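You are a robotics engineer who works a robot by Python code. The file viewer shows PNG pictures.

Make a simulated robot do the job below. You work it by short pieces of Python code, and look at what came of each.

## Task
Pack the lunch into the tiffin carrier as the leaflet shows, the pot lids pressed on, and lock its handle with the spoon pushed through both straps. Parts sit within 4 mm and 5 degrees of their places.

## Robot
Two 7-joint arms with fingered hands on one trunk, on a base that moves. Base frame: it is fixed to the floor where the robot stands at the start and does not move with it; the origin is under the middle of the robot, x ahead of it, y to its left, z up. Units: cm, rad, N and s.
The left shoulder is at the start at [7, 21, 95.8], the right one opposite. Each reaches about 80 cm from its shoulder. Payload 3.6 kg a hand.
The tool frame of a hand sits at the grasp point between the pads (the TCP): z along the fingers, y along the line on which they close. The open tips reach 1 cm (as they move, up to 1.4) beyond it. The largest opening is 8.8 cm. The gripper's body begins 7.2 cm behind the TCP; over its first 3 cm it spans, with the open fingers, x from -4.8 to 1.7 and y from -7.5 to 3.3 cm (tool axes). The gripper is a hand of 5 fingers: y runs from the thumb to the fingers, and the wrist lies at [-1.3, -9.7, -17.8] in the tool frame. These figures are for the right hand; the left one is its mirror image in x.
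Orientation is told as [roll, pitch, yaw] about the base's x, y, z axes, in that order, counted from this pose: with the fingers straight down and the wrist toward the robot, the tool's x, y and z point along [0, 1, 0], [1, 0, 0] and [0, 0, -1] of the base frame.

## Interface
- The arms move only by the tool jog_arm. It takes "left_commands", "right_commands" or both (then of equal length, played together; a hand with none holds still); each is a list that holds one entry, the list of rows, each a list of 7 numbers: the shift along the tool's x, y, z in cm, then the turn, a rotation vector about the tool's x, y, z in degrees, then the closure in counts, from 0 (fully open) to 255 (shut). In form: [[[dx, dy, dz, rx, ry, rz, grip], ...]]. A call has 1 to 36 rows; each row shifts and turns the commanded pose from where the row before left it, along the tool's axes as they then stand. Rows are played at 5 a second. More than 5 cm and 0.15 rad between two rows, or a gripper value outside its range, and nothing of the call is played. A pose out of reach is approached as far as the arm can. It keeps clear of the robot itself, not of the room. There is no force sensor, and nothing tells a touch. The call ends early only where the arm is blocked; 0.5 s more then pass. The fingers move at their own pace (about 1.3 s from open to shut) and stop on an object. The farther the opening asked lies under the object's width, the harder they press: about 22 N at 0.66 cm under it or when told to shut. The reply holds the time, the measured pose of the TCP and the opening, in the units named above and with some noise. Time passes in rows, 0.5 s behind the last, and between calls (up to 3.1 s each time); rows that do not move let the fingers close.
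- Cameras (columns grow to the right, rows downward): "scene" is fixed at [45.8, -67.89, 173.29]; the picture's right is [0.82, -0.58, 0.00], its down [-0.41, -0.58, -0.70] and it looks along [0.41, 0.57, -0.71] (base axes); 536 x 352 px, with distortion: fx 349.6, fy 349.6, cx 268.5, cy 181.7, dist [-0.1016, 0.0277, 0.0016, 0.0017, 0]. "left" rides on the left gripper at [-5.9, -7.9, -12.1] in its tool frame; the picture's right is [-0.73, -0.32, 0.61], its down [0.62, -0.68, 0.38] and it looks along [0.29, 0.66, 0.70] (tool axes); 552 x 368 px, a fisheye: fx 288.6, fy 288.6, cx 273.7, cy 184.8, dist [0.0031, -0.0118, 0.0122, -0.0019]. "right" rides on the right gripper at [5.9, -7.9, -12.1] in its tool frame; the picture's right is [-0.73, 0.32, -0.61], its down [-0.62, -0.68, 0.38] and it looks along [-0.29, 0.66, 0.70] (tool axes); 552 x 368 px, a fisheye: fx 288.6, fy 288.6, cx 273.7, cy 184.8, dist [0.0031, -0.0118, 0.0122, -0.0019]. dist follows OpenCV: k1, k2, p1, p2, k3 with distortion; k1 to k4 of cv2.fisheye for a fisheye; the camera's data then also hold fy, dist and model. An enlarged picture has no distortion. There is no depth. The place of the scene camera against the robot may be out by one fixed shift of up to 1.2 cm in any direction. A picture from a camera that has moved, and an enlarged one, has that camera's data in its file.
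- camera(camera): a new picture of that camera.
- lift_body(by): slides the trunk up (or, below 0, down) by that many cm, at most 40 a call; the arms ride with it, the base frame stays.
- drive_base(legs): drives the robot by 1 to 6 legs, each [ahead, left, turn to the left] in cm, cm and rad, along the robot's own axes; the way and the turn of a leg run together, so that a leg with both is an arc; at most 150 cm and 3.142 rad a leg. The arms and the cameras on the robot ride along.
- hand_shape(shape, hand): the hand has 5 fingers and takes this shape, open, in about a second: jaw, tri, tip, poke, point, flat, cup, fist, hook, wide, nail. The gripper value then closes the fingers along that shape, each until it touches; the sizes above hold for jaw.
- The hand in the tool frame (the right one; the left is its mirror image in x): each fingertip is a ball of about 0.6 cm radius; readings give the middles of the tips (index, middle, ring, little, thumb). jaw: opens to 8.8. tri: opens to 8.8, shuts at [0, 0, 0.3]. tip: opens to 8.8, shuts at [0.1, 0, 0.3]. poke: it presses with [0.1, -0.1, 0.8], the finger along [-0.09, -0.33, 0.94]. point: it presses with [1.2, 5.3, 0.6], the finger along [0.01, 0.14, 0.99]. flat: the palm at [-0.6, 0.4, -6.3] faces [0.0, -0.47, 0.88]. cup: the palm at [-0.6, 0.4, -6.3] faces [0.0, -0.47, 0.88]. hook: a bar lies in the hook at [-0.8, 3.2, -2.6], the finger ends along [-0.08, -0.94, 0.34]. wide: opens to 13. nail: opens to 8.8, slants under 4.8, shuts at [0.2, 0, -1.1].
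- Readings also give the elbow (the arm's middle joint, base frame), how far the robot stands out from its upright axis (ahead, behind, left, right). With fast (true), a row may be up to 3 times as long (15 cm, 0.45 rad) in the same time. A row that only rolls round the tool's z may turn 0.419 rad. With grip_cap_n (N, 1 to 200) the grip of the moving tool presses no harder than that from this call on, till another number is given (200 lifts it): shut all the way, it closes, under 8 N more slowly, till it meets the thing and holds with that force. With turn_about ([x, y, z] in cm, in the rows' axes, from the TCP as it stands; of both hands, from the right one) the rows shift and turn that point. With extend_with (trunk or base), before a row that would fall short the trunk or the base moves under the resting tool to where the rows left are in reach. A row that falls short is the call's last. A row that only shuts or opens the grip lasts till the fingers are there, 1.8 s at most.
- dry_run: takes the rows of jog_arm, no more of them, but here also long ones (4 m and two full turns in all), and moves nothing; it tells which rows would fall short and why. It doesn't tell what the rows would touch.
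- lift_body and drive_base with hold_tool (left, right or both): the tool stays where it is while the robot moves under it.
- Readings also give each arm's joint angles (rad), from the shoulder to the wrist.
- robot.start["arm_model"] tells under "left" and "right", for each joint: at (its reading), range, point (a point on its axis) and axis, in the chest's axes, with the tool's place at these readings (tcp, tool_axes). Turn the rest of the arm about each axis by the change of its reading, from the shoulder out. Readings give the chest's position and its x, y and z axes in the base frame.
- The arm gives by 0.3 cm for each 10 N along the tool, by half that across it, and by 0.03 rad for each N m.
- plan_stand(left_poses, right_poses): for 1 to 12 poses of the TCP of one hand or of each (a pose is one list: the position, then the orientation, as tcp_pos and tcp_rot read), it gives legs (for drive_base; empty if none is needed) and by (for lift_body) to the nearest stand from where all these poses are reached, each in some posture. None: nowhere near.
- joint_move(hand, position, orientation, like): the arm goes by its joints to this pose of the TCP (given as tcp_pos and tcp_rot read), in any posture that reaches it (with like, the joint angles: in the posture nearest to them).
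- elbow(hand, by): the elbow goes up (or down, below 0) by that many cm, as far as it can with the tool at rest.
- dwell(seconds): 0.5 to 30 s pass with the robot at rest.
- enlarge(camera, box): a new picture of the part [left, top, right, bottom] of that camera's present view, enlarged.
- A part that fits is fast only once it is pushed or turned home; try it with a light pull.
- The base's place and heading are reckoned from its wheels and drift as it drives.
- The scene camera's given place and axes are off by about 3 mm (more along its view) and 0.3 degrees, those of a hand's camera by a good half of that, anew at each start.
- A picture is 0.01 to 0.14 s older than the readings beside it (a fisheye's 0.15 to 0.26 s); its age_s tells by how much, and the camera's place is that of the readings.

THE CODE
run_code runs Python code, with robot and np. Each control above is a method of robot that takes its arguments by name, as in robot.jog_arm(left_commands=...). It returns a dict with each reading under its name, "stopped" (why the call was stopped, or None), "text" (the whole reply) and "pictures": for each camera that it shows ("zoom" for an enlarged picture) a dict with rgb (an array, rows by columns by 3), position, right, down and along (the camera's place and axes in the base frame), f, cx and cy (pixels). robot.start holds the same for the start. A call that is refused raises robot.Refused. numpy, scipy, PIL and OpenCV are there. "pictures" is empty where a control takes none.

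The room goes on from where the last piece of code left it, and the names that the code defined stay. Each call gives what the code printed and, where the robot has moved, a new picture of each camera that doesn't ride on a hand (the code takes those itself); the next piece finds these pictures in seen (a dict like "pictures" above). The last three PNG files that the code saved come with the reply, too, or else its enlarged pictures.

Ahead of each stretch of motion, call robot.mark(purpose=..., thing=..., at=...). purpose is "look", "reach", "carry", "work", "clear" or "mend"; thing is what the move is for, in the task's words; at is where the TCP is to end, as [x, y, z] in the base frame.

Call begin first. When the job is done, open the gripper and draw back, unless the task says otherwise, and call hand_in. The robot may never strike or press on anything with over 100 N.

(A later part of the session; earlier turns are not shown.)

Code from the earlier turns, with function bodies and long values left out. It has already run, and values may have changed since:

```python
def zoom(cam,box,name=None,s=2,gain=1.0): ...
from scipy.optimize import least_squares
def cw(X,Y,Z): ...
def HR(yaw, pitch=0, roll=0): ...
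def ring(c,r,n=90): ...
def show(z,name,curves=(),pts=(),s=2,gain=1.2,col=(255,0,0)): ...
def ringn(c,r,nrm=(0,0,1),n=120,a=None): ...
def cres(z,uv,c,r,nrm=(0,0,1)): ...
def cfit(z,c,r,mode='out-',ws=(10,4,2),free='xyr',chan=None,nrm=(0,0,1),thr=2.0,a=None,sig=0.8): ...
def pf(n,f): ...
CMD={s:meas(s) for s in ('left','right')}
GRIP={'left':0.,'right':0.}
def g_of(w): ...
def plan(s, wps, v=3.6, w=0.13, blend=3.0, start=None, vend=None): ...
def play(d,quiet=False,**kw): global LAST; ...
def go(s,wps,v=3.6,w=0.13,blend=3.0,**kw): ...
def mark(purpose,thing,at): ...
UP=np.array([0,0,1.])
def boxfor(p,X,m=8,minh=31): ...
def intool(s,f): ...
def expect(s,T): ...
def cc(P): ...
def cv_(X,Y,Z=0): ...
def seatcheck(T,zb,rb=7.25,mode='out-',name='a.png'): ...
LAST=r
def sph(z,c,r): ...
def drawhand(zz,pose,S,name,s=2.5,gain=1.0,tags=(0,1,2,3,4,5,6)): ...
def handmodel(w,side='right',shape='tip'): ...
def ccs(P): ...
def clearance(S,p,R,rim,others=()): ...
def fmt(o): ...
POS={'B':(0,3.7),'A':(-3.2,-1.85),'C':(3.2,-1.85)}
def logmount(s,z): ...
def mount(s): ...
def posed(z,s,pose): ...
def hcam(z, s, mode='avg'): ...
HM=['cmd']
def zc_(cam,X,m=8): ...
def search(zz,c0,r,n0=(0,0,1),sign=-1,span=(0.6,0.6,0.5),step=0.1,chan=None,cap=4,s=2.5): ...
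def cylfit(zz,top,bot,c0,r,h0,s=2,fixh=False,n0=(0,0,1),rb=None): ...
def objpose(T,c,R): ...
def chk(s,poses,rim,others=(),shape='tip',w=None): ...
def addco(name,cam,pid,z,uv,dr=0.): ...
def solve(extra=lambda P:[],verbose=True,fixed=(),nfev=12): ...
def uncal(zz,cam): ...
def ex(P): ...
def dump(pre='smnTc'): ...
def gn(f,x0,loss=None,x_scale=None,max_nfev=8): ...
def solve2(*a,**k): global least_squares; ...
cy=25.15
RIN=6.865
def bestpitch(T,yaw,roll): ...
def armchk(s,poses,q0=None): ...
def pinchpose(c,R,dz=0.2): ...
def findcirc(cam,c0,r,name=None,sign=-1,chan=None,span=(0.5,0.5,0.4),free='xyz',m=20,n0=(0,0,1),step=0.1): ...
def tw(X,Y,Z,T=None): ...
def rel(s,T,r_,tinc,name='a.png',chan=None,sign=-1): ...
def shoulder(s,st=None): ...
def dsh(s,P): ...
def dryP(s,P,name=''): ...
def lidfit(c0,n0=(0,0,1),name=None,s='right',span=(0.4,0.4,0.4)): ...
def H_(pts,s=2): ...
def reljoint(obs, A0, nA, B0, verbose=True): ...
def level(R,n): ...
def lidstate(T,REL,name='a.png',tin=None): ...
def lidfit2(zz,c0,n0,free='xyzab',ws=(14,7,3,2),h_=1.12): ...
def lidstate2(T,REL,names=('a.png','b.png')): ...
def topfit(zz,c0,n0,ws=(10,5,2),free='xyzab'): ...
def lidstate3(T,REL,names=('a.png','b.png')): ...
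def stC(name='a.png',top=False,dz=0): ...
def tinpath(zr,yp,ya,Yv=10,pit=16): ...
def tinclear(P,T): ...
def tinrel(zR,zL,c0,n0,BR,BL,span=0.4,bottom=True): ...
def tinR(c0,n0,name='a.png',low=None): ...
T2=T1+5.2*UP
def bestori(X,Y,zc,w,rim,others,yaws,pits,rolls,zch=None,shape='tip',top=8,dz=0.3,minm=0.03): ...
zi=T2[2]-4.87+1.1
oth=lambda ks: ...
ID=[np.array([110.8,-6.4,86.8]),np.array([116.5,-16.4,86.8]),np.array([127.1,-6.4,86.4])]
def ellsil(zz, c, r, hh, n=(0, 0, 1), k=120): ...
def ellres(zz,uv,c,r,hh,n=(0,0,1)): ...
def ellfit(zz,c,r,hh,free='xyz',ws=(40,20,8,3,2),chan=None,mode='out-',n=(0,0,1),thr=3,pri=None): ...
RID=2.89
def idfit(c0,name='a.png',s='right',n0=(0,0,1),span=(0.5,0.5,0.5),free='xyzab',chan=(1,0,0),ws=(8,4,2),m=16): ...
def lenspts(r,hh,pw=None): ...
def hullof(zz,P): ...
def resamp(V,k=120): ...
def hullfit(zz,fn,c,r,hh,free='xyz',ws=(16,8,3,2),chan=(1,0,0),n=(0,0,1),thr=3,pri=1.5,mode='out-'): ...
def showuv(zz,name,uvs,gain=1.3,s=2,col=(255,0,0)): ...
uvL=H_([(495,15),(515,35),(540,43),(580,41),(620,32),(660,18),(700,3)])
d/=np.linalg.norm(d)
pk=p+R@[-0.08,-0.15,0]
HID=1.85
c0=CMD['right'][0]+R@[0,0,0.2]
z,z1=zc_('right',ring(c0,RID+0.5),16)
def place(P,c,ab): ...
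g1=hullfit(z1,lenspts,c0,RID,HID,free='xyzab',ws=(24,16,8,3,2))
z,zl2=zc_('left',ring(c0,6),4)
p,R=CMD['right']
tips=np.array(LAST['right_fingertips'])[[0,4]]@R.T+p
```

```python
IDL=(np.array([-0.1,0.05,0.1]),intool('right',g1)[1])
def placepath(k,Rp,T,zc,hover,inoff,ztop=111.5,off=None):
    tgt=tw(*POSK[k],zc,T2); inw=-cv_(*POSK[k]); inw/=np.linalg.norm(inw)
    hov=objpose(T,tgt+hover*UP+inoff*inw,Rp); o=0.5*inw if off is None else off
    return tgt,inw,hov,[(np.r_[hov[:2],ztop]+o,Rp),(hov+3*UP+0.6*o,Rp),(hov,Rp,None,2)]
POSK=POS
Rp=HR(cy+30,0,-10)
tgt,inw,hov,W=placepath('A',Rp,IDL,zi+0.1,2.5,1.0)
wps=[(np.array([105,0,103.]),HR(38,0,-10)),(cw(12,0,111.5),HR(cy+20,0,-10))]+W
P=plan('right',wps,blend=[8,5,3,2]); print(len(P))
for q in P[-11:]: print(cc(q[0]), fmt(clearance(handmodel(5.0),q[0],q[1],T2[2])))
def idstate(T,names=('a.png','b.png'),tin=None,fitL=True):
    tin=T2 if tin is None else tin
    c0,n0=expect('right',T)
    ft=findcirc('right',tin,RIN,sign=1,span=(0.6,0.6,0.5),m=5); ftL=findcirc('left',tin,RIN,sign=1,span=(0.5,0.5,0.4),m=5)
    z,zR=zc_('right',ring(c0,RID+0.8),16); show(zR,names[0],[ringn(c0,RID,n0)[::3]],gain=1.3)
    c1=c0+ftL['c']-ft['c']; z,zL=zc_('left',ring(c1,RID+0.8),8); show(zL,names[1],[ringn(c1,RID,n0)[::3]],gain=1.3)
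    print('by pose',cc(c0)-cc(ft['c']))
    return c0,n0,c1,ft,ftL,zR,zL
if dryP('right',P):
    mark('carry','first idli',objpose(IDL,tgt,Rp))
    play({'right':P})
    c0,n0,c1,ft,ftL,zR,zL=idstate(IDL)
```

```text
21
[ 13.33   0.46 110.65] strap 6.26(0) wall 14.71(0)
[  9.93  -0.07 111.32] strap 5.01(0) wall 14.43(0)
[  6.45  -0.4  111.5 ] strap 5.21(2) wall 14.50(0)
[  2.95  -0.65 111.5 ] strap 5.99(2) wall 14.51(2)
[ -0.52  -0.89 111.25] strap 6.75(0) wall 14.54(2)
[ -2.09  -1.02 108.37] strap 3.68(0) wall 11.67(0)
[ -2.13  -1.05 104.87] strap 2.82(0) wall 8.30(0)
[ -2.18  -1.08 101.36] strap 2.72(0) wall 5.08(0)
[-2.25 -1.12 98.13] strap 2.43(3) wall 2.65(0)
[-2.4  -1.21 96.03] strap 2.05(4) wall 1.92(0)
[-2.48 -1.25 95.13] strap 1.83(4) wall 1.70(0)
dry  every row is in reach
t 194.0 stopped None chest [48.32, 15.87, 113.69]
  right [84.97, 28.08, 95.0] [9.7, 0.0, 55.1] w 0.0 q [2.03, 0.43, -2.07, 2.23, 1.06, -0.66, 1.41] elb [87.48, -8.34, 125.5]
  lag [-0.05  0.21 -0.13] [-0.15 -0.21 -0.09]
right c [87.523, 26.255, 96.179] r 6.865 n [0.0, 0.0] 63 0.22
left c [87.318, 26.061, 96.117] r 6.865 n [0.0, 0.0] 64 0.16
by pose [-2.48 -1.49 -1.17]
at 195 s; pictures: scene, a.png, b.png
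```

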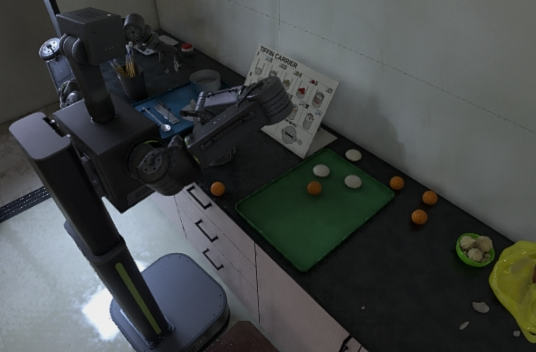

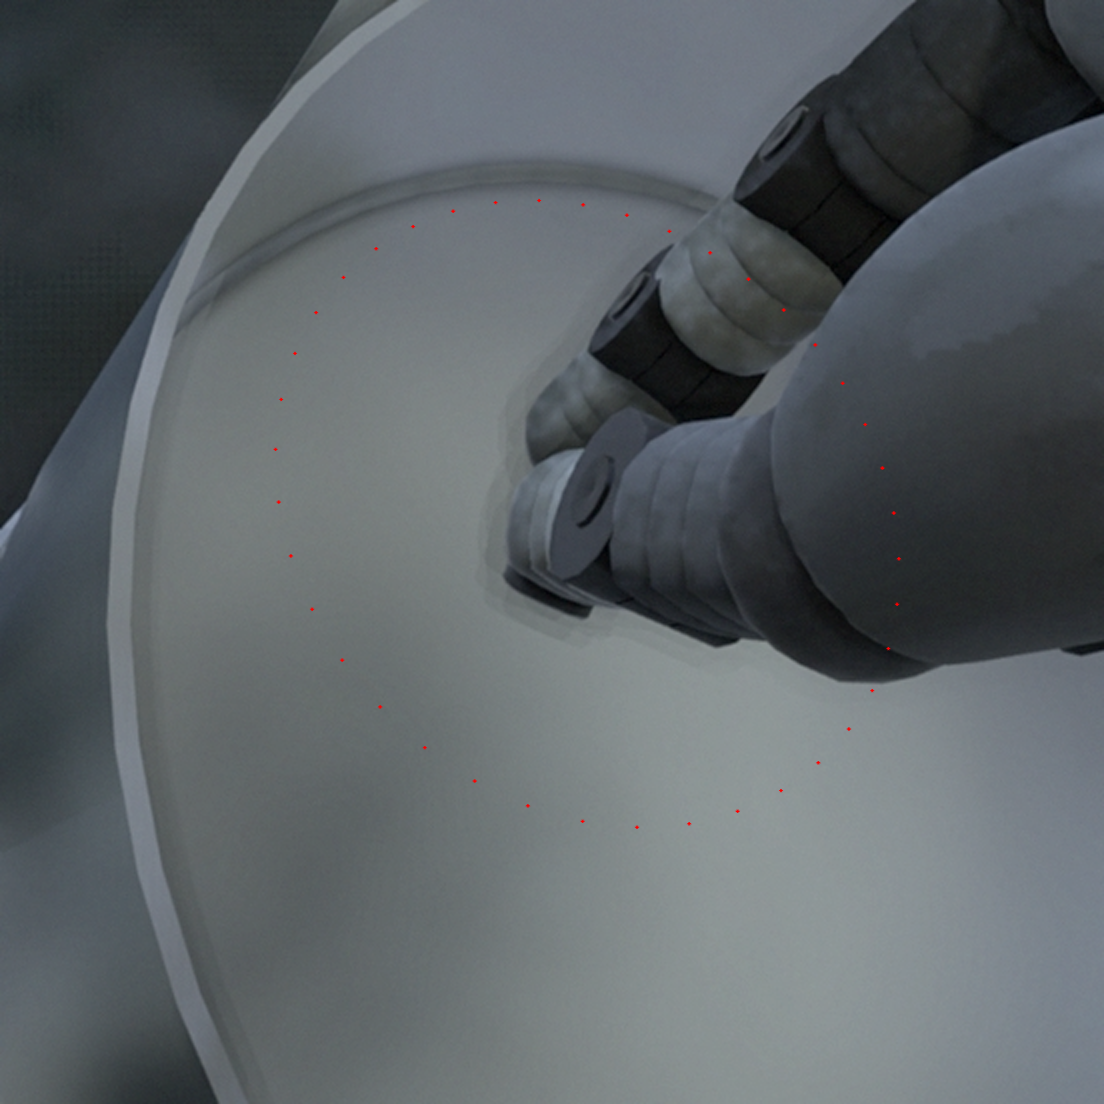

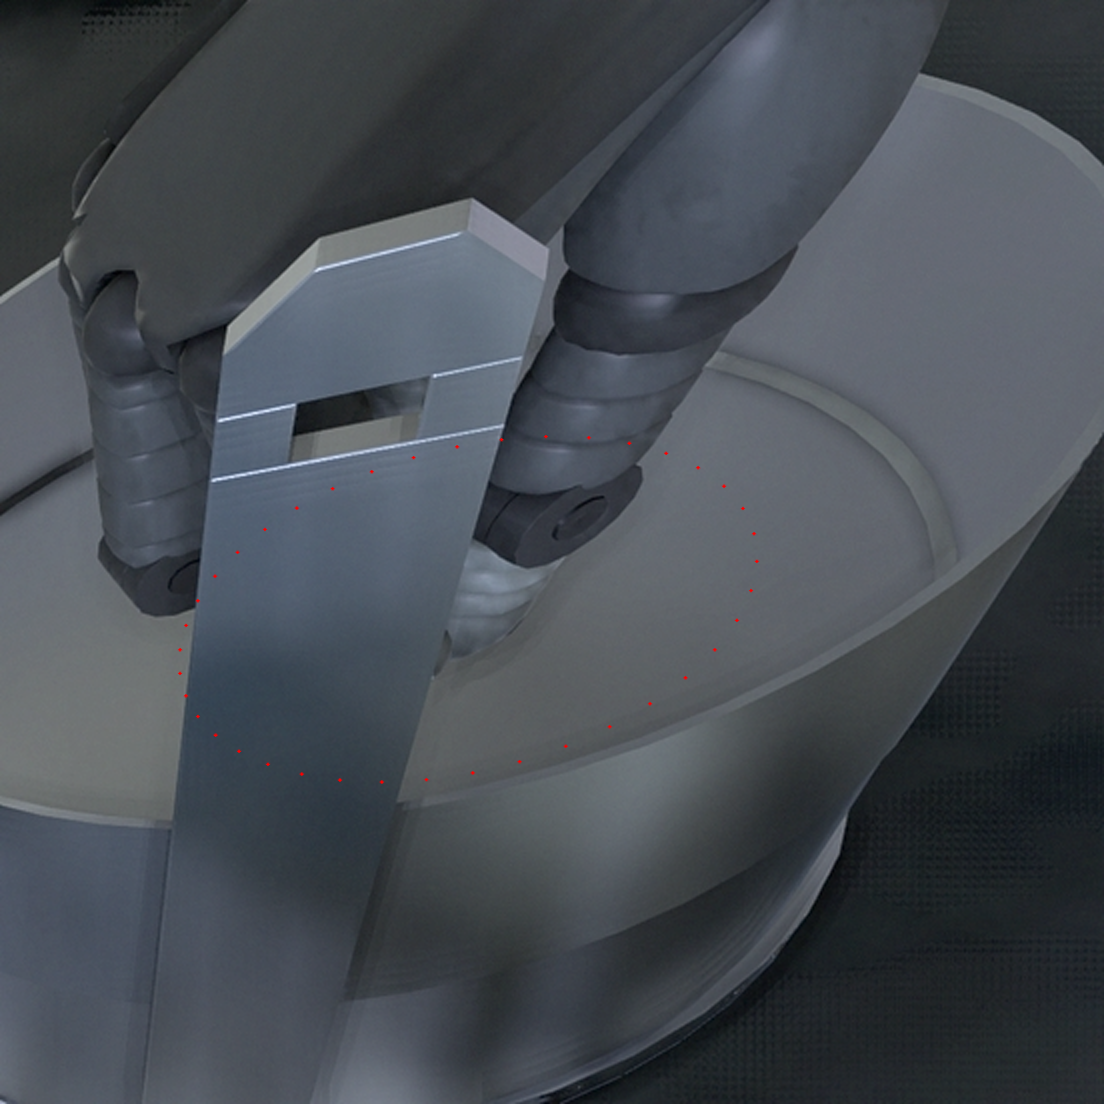

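```python
z,zs=zc_('scene',np.vstack([ring(c,4) for c in ID]),6)
for i,c in enumerate(ID):
    g=hullfit(zs,lenspts,c,2.91,1.7,free='xy',ws=(24,12,6,3,2)); pf('scene',g); ID[i]=g['c']
show(zs,'a.png',[ring(c,2.9)[::3] for c in ID],gain=1.5)
p,R=CMD['right']
Rk=HR(38,0,-10); pk=pinchpose(ID[0]+[0.3,0.15,-0.2],Rk,0.3)
wps=[(np.r_[p[:2],111.]+0.4*inw,R,g_of(4)),(cw(12,0,111.5),HR(cy+20,0,-10),g_of(7.2)),(np.array([106,0,103.]),Rk),(pk+5*UP,Rk)]
P=plan('right',wps,blend=[3,5,6]); print(len(P)); dryP('right',P)
for q in P[:8]: print(cc(q[0]), fmt(clearance(handmodel(5.0),q[0],q[1],T2[2])))
```

```text
scene c [111.616, -5.916, 86.8] r 2.910 n [0.0, 0.0] 99 0.47
scene c [116.81, -16.381, 86.8] r 2.910 n [0.0, 0.0] 106 0.55
scene c [127.359, -6.458, 86.4] r 2.910 n [0.0, 0.0] 97 0.48
21
dry  every row is in reach
[-2.45 -1.24 96.21] strap 2.19(4) wall 1.90(0)
[-2.41 -1.21 98.48] strap 2.46(0) wall 2.75(0)
[ -2.33  -1.17 101.78] strap 2.54(0) wall 5.40(0)
[ -2.26  -1.12 105.24] strap 2.71(0) wall 8.62(0)
[ -2.13  -1.08 108.68] strap 3.81(0) wall 11.97(0)
[  0.06  -0.89 111.01] strap 7.04(0) wall 14.27(2)
[  3.5   -0.63 111.2 ] strap 5.51(2) wall 14.18(2)
[  6.94  -0.38 111.32] strap 5.02(0) wall 14.28(0)
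at 195 s; pictures: scene, a.png
```

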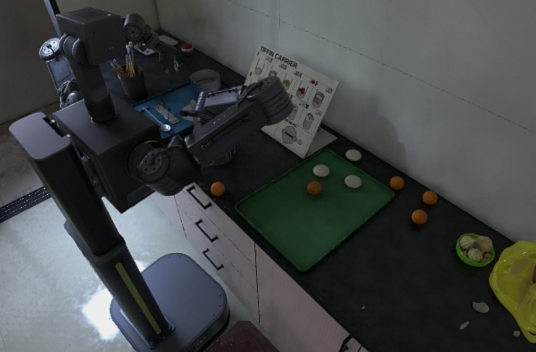

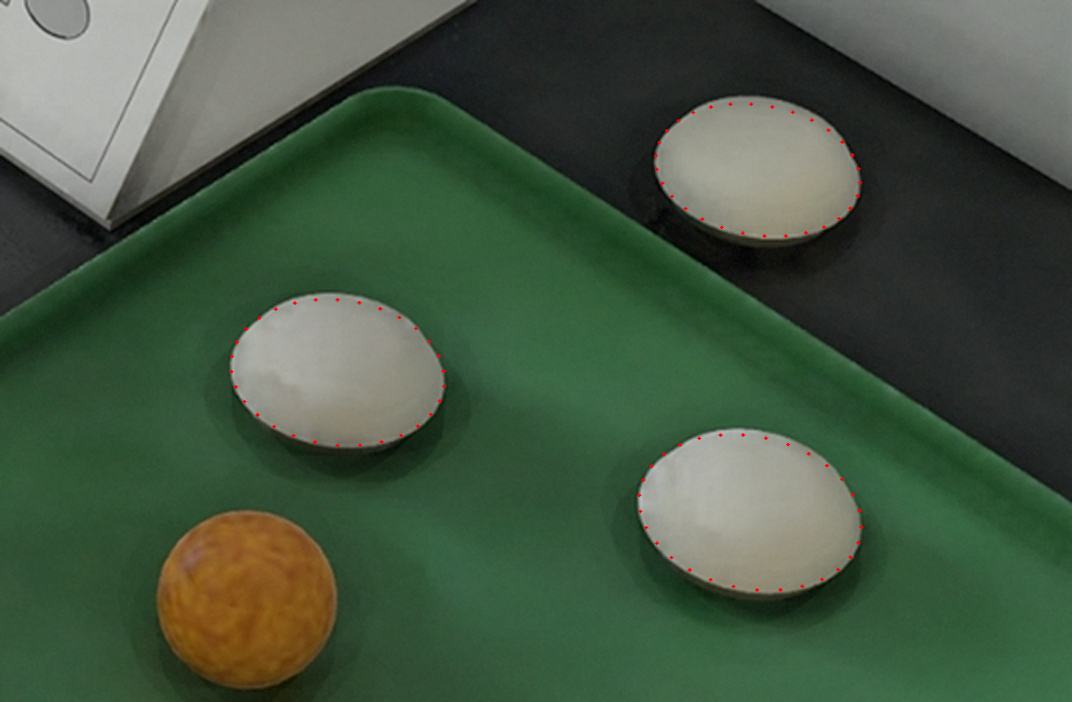

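```python
mark('mend','first idli',pk)
play({'right':P})
z,z1=zc_('right',ring(ID[0],RID+0.8),14); c=search(z1,ID[0]+[0.3,0.2,-0.2],RID,UP,-1,(0.5,0.5,0.4),0.1,(1,0,0)); g1=hullfit(z1,lenspts,c,RID,HID,free='xyz',ws=(8,3,2)); pf('hover',g1)
fc=cfit(z1,g1['c'],RID,ws=(3,2),free='xyzab',chan=(1,0,0)); pf('circle',fc)
I1=fc['c']; pk=pinchpose(I1-0.65*UP,Rk,0.28)
go('right',[(pk+2.2*UP,Rk),(pk,Rk,None,1.0)],v=2.5,blend=1)
z,z1=zc_('right',ring(I1,RID+0.5),16); g1=hullfit(z1,lenspts,I1-0.3*UP,RID,1.9,free='xyz'); pf('down',g1); print(intool('right',g1),LAST['right_fingertips']); showuv(z1,'a.png',[g1['V']])
z,zl2=zc_('left',ring(I1,6),4); p,R=CMD['right']; tips=np.array(LAST['right_fingertips'])[[0,4]]@R.T+p
show(zl2,'b.png',[ringn(g1['c'],RID,g1['n'])[::3]],pts=tips,gain=1.5)
```

```text
t 200.0 stopped None chest [48.38, 15.75, 113.66]
  right [111.77, -5.83, 91.81] [10.1, -0.1, 38.1] w 7.38 q [1.8, 1.1, -2.05, 1.43, 2.1, -0.72, -0.33] elb [80.49, -25.85, 116.11]
  lag [-0.18 -0.02 -0.09] [0.15 0.04 0.1 ]
hover c [111.932, -5.694, 86.642] r 2.890 n [0.0, 0.0] 84 0.43
circle c [111.913, -5.704, 86.694] r 2.890 n [0.006, 0.016] 77 0.31
t 201.4 stopped None chest [48.45, 15.82, 114.45]
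  right [111.9, -5.63, 86.46] [10.1, -0.1, 38.1] w 7.38 q [1.62, 1.07, -2.0, 1.37, 2.12, -0.62, -0.42] elb [81.19, -25.16, 114.34]
  lag [-0.04  0.11  0.14] [0.15 0.04 0.1 ]
down c [111.915, -5.766, 85.918] r 2.890 n [0.0, 0.0] 65 0.38
(array([-0.07, -0.04,  0.4 ]), array([ 0.17,  0.  , -0.98])) [[-0.05, 4.2, 0.34], [-0.65, -0.37, -4.03], [-2.09, -0.6, -4.65], [-2.97, -0.64, -5.16], [0.03, -4.29, 0.24]]
at 201 s; pictures: scene, a.png, b.png
```

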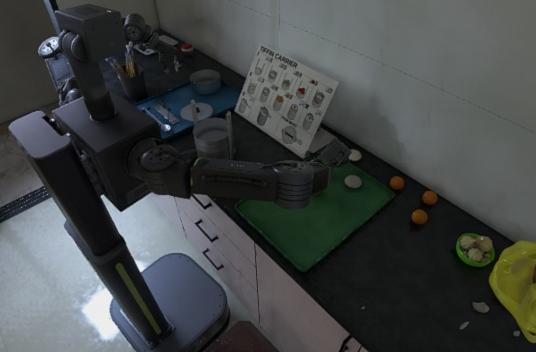

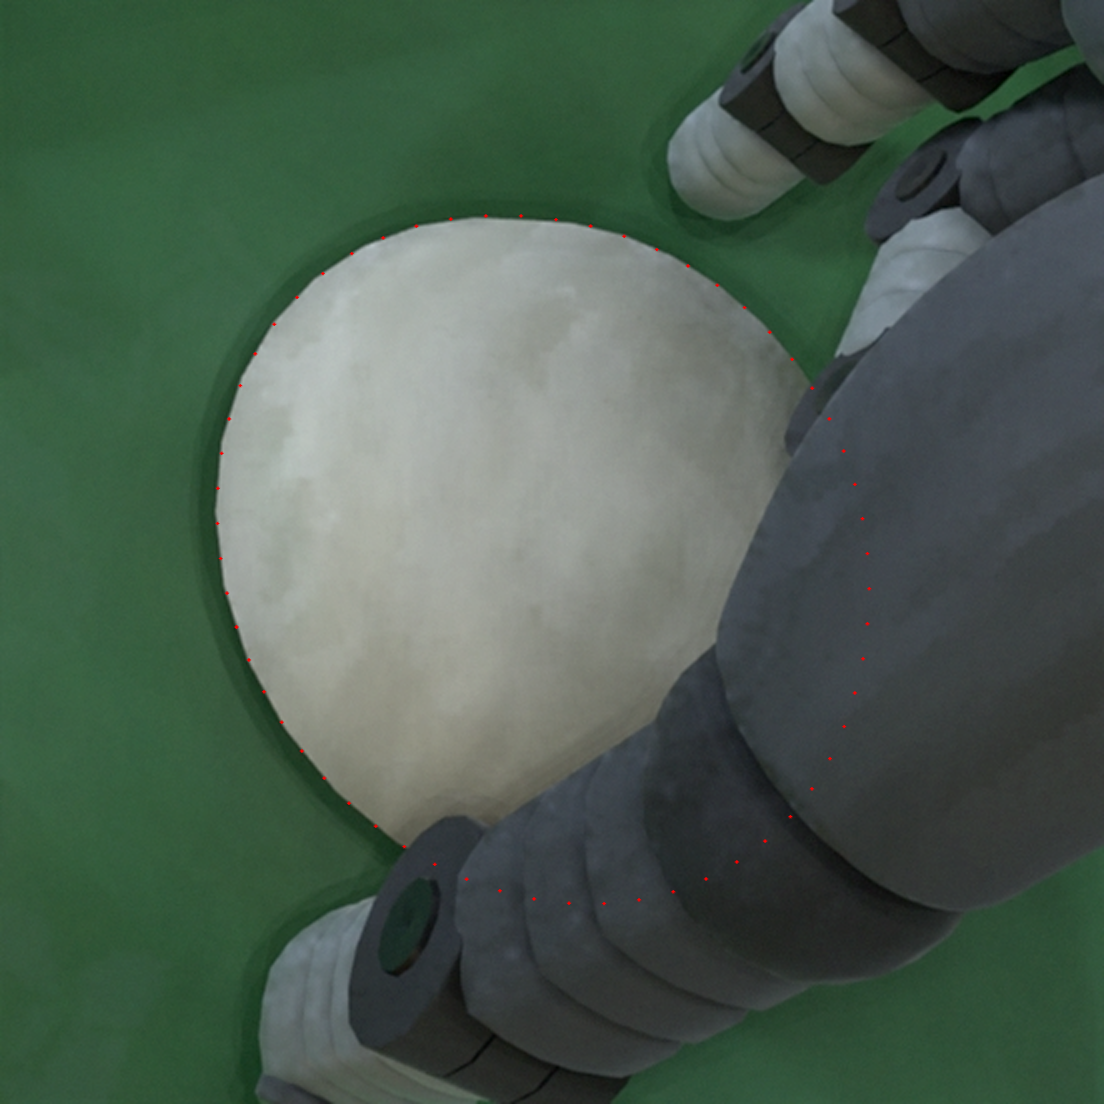

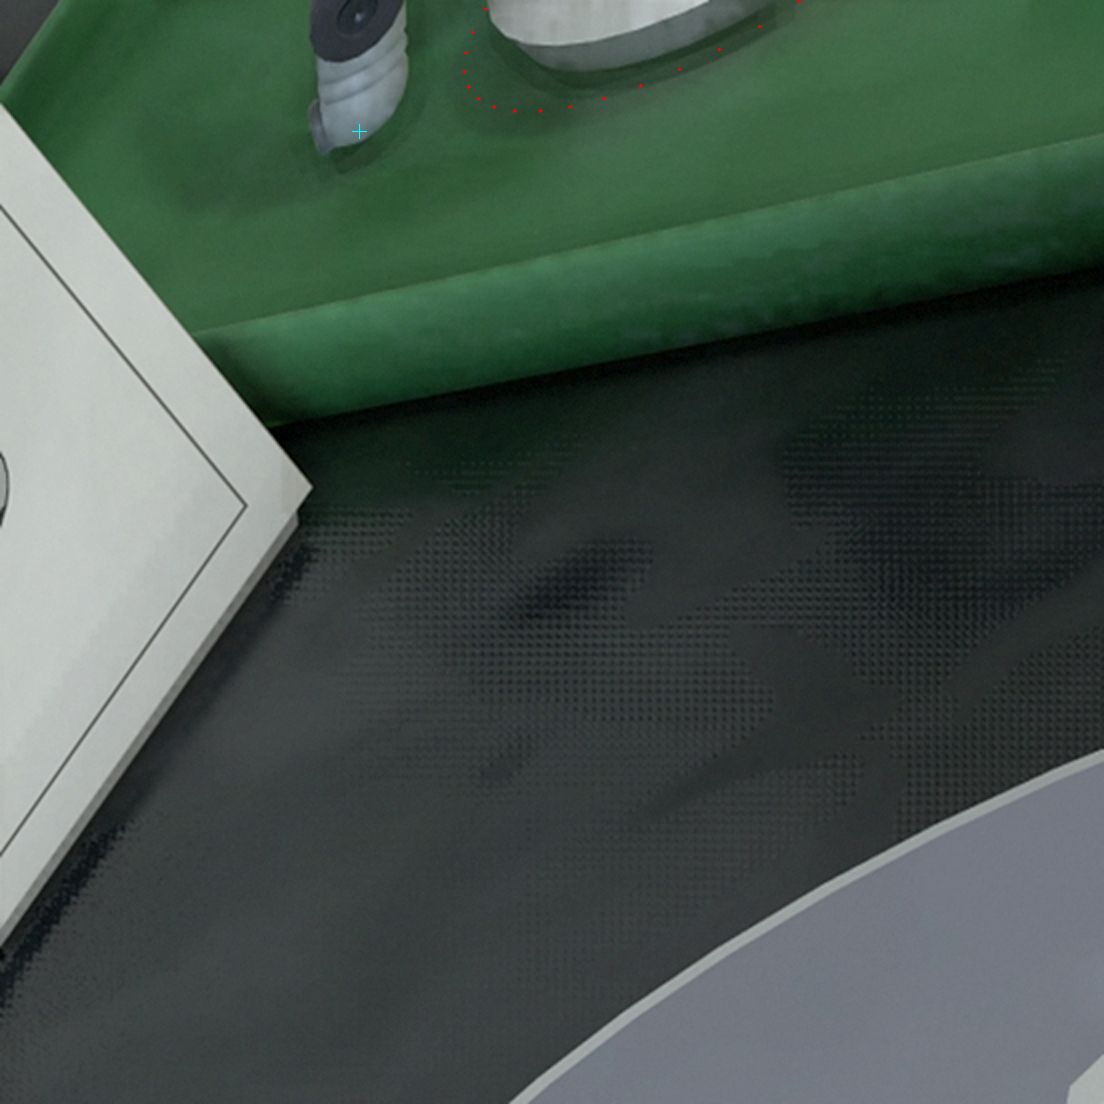

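```python
def nearedge(zz,c,n=(0,0,1),half=80,free='xyz',chan=(1,0,0),ws=(8,4,2)):
    d=np.array(zz['position'])-c; a0=np.degrees(np.arctan2(d[1],d[0]))
    f=cfit(zz,c,RID,ws=ws,free=free,chan=chan,sig=1.0,a=(a0-half,a0+half),nrm=n); f['z']=zz; return f
fn=nearedge(z1,g1['c']+0.3*(z1['position']-g1['c'])/15,half=95); pf('near',fn); print(intool('right',fn)[0])
uvL=H_([(489,12),(497,27),(515,39),(540,45),(580,42),(620,34),(660,20),(700,4)])
d=fn['c']-z1['position']; d/=np.linalg.norm(d)
for off in ((0,0),(-1,-9)):
    o=least_squares(lambda t:cres(zl2,uvL-np.array(off),fn['c']+t[0]*d,RID),[0.0]); c=fn['c']+o.x[0]*d; print(off,o.x,c,o.fun.round(1),intool('right',dict(c=c,n=UP))[0])
show(z1,'a.png',[ring(fn['c'],RID)[::2]],pts=tips,gain=1.3)
```

```text
near c [111.942, -5.749, 85.858] r 2.890 n [0.0, 0.0] 40 0.27
[-0.09 -0.    0.45]
(0, 0) [-0.95] [111.44  -5.87  86.65] [ 2.2  1.4  0.6  0.2 -0.6 -0.7 -1.2 -1.3] [ 0.26 -0.48 -0.29]
(-1, -9) [-0.73] [111.56  -5.84  86.47] [-0.1 -0.1 -0.1  0.1 -0.   0.1 -0.1  0.1] [ 0.18 -0.37 -0.12]
at 201 s; pictures: a.png
```

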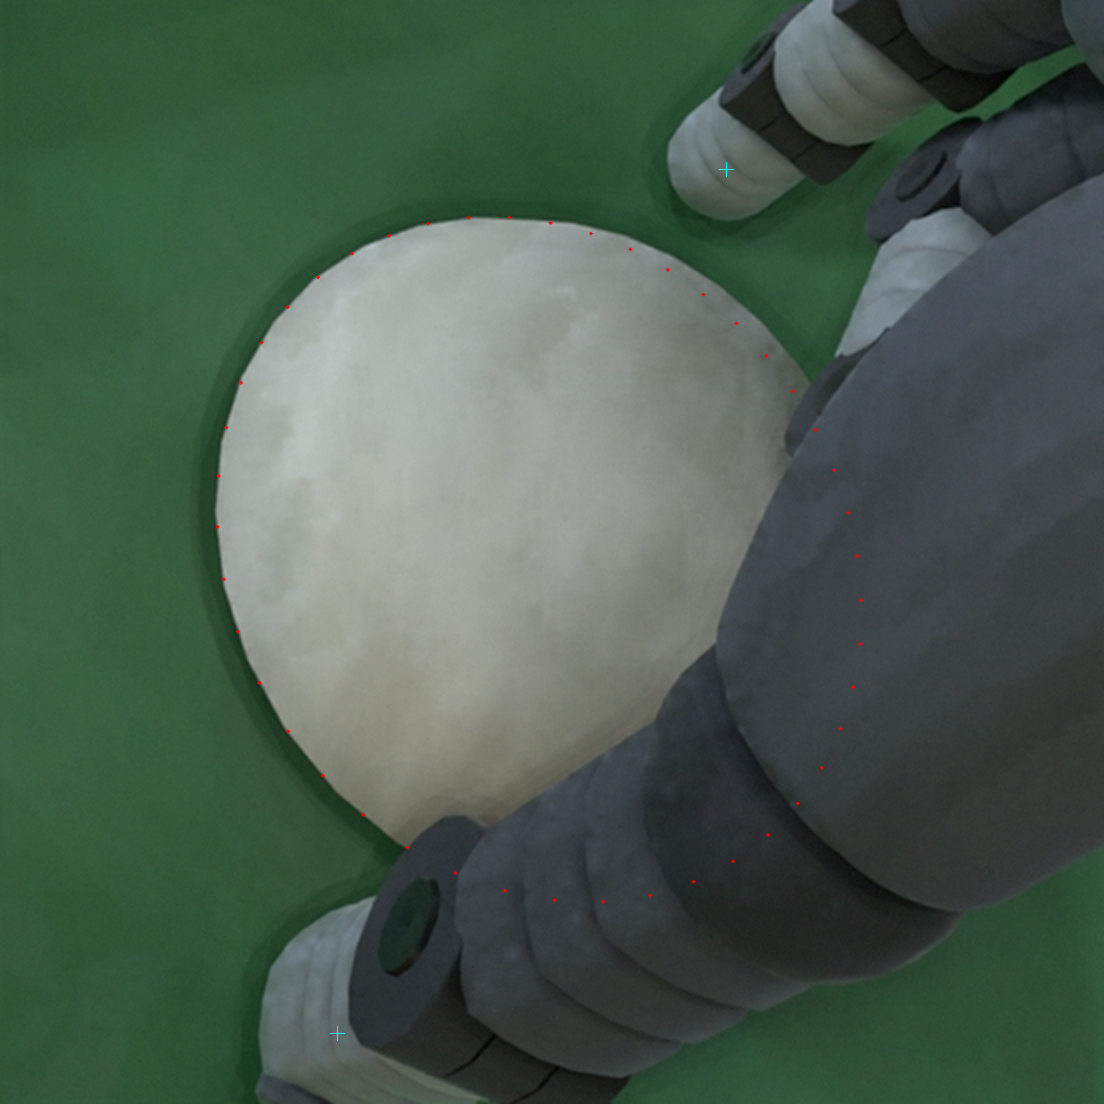

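```python
p,R=CMD['right']; pk=p+R@[0.08,-0.22,0]
play({'right':[(pk,R,GRIP['right']),(pk,R,g_of(5.2))]},grip_cap_n=4)
print(LAST['right_fingertips'])
boxL=boxfor(hcam(robot.camera(camera='left')['pictures']['left'],'left',HM[0]),ring(I1,5),4)
boxR=boxfor(hcam(robot.camera(camera='right')['pictures']['right'],'right',HM[0]),ring(pk,3.6),16)
zoom('left',boxL,'a.png',gain=1.5); r0=zoom('right',boxR,'b.png',gain=1.3)
go('right',[(pk+1.0*UP,R)],v=0.8)
print(LAST['right_fingertips'])
r1=zoom('right',boxR,'c.png',gain=1.3)
```

```text
t 203.3 stopped None chest [48.42, 15.82, 114.45]
  right [111.56, -5.74, 86.45] [10.1, 0.1, 38.0] w 5.16 q [1.62, 1.08, -2.0, 1.38, 2.11, -0.61, -0.4] elb [80.79, -24.99, 114.1]
  lag [-0.16  0.08  0.12] [0.08 0.13 0.04]
[[-0.03, 2.92, 0.3], [-0.71, -0.33, -4.49], [-2.17, -0.45, -5.08], [-3.02, -0.59, -5.61], [0.01, -3.43, 0.36]]
t 204.4 stopped None chest [48.42, 15.81, 113.66]
  right [111.65, -5.84, 87.28] [10.1, -0.1, 38.0] w 4.87 q [1.67, 1.09, -2.01, 1.4, 2.1, -0.64, -0.38] elb [80.61, -25.47, 114.06]
  lag [-0.07 -0.02 -0.05] [0.15 0.04 0.04]
[[-0.03, 2.92, 0.3], [-0.68, -0.31, -4.07], [-2.11, -0.48, -4.83], [-3.11, -0.67, -5.37], [-0.02, -3.41, 0.22]]
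at 204 s; pictures: scene, a.png, b.png, c.png
```

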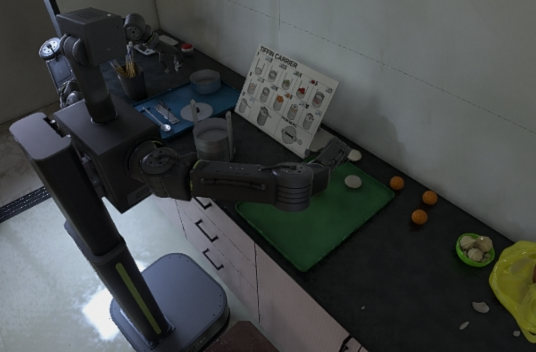

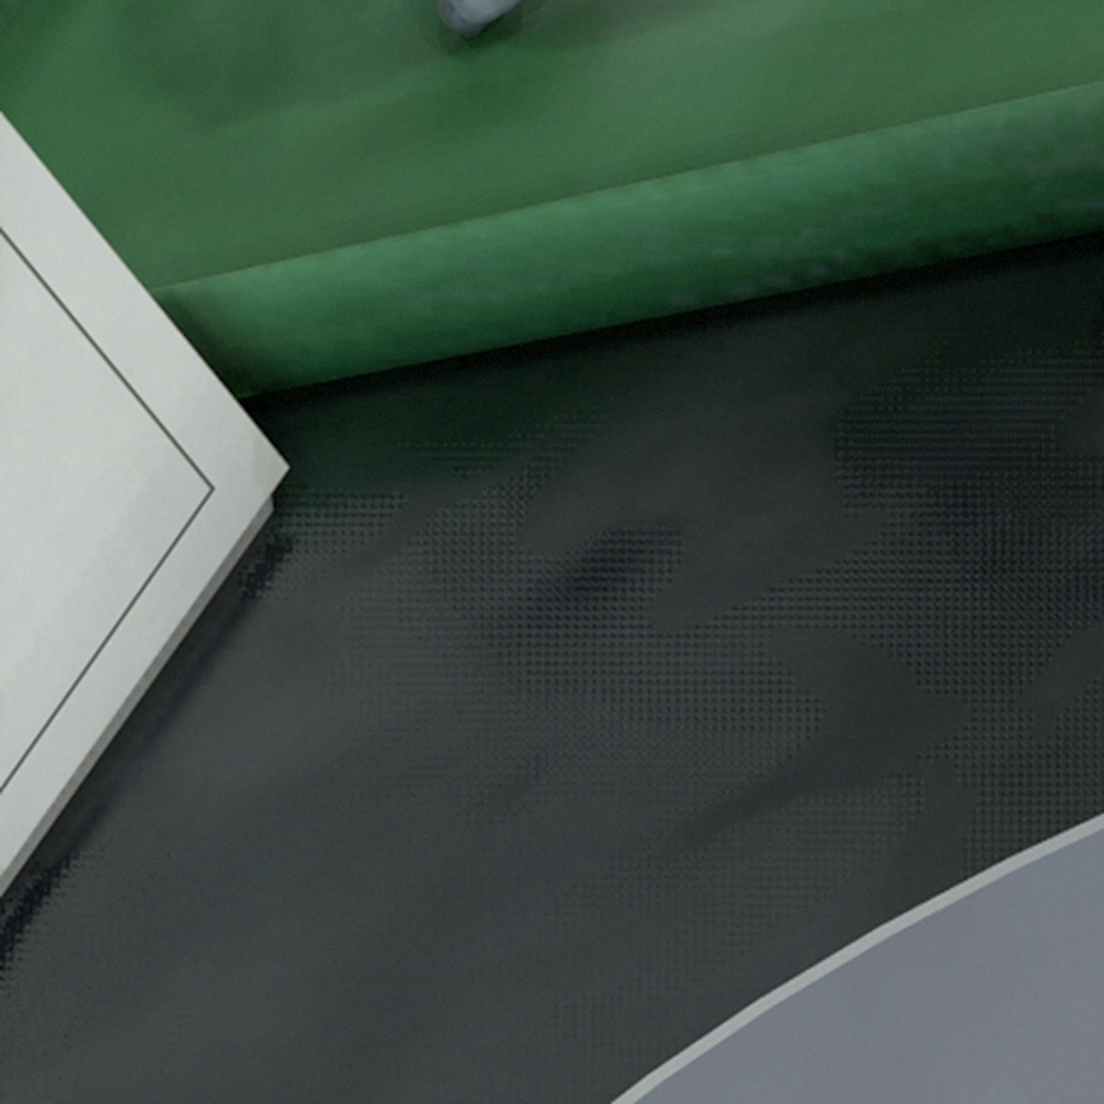

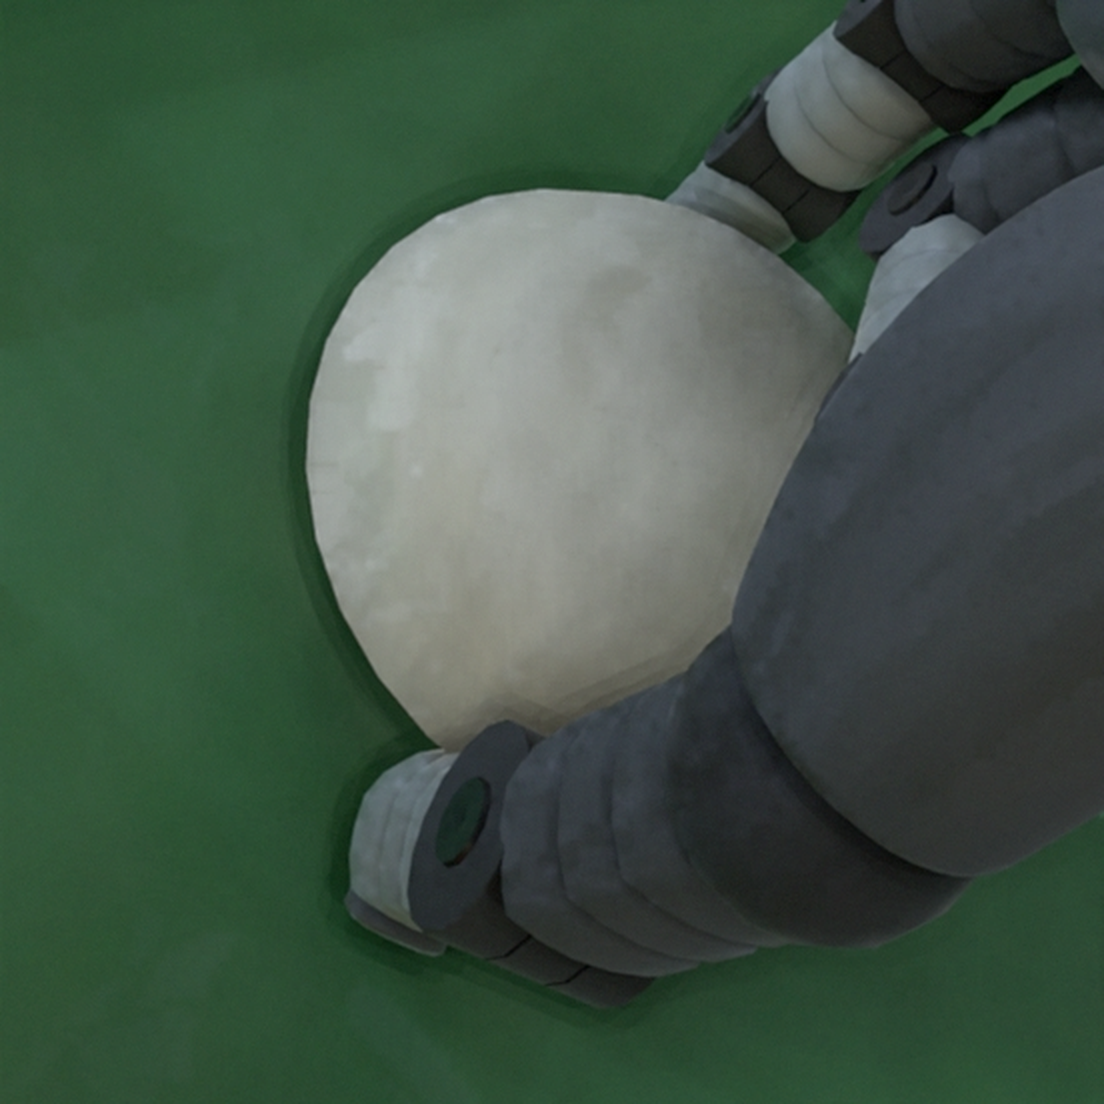

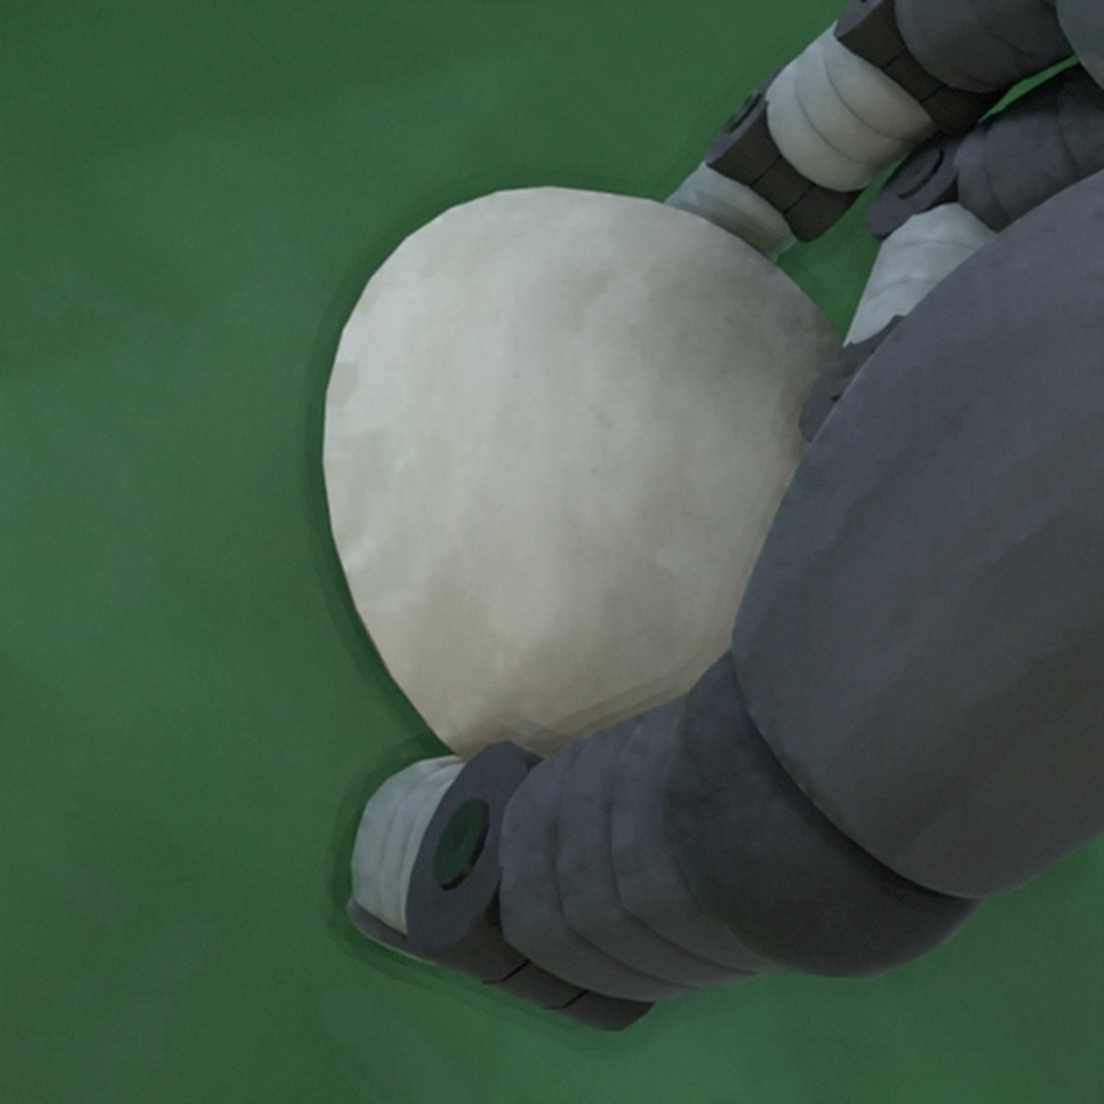

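```python
r2=zoom('right',boxR,'a.png',gain=1.3)
LAST=robot.dwell(seconds=2); print(LAST['right_grip_width'],LAST['right_fingertips'])
r3=zoom('right',boxR,'b.png',gain=1.3)
z=zoom('left',boxL,'c.png',gain=1.5)
```

```text
4.87 [[-0.03, 2.92, 0.3], [-0.72, -0.28, -4.0], [-2.11, -0.48, -4.83], [-3.11, -0.67, -5.37], [-0.02, -3.41, 0.22]]
at 206 s; pictures: scene, a.png, b.png, c.png
```

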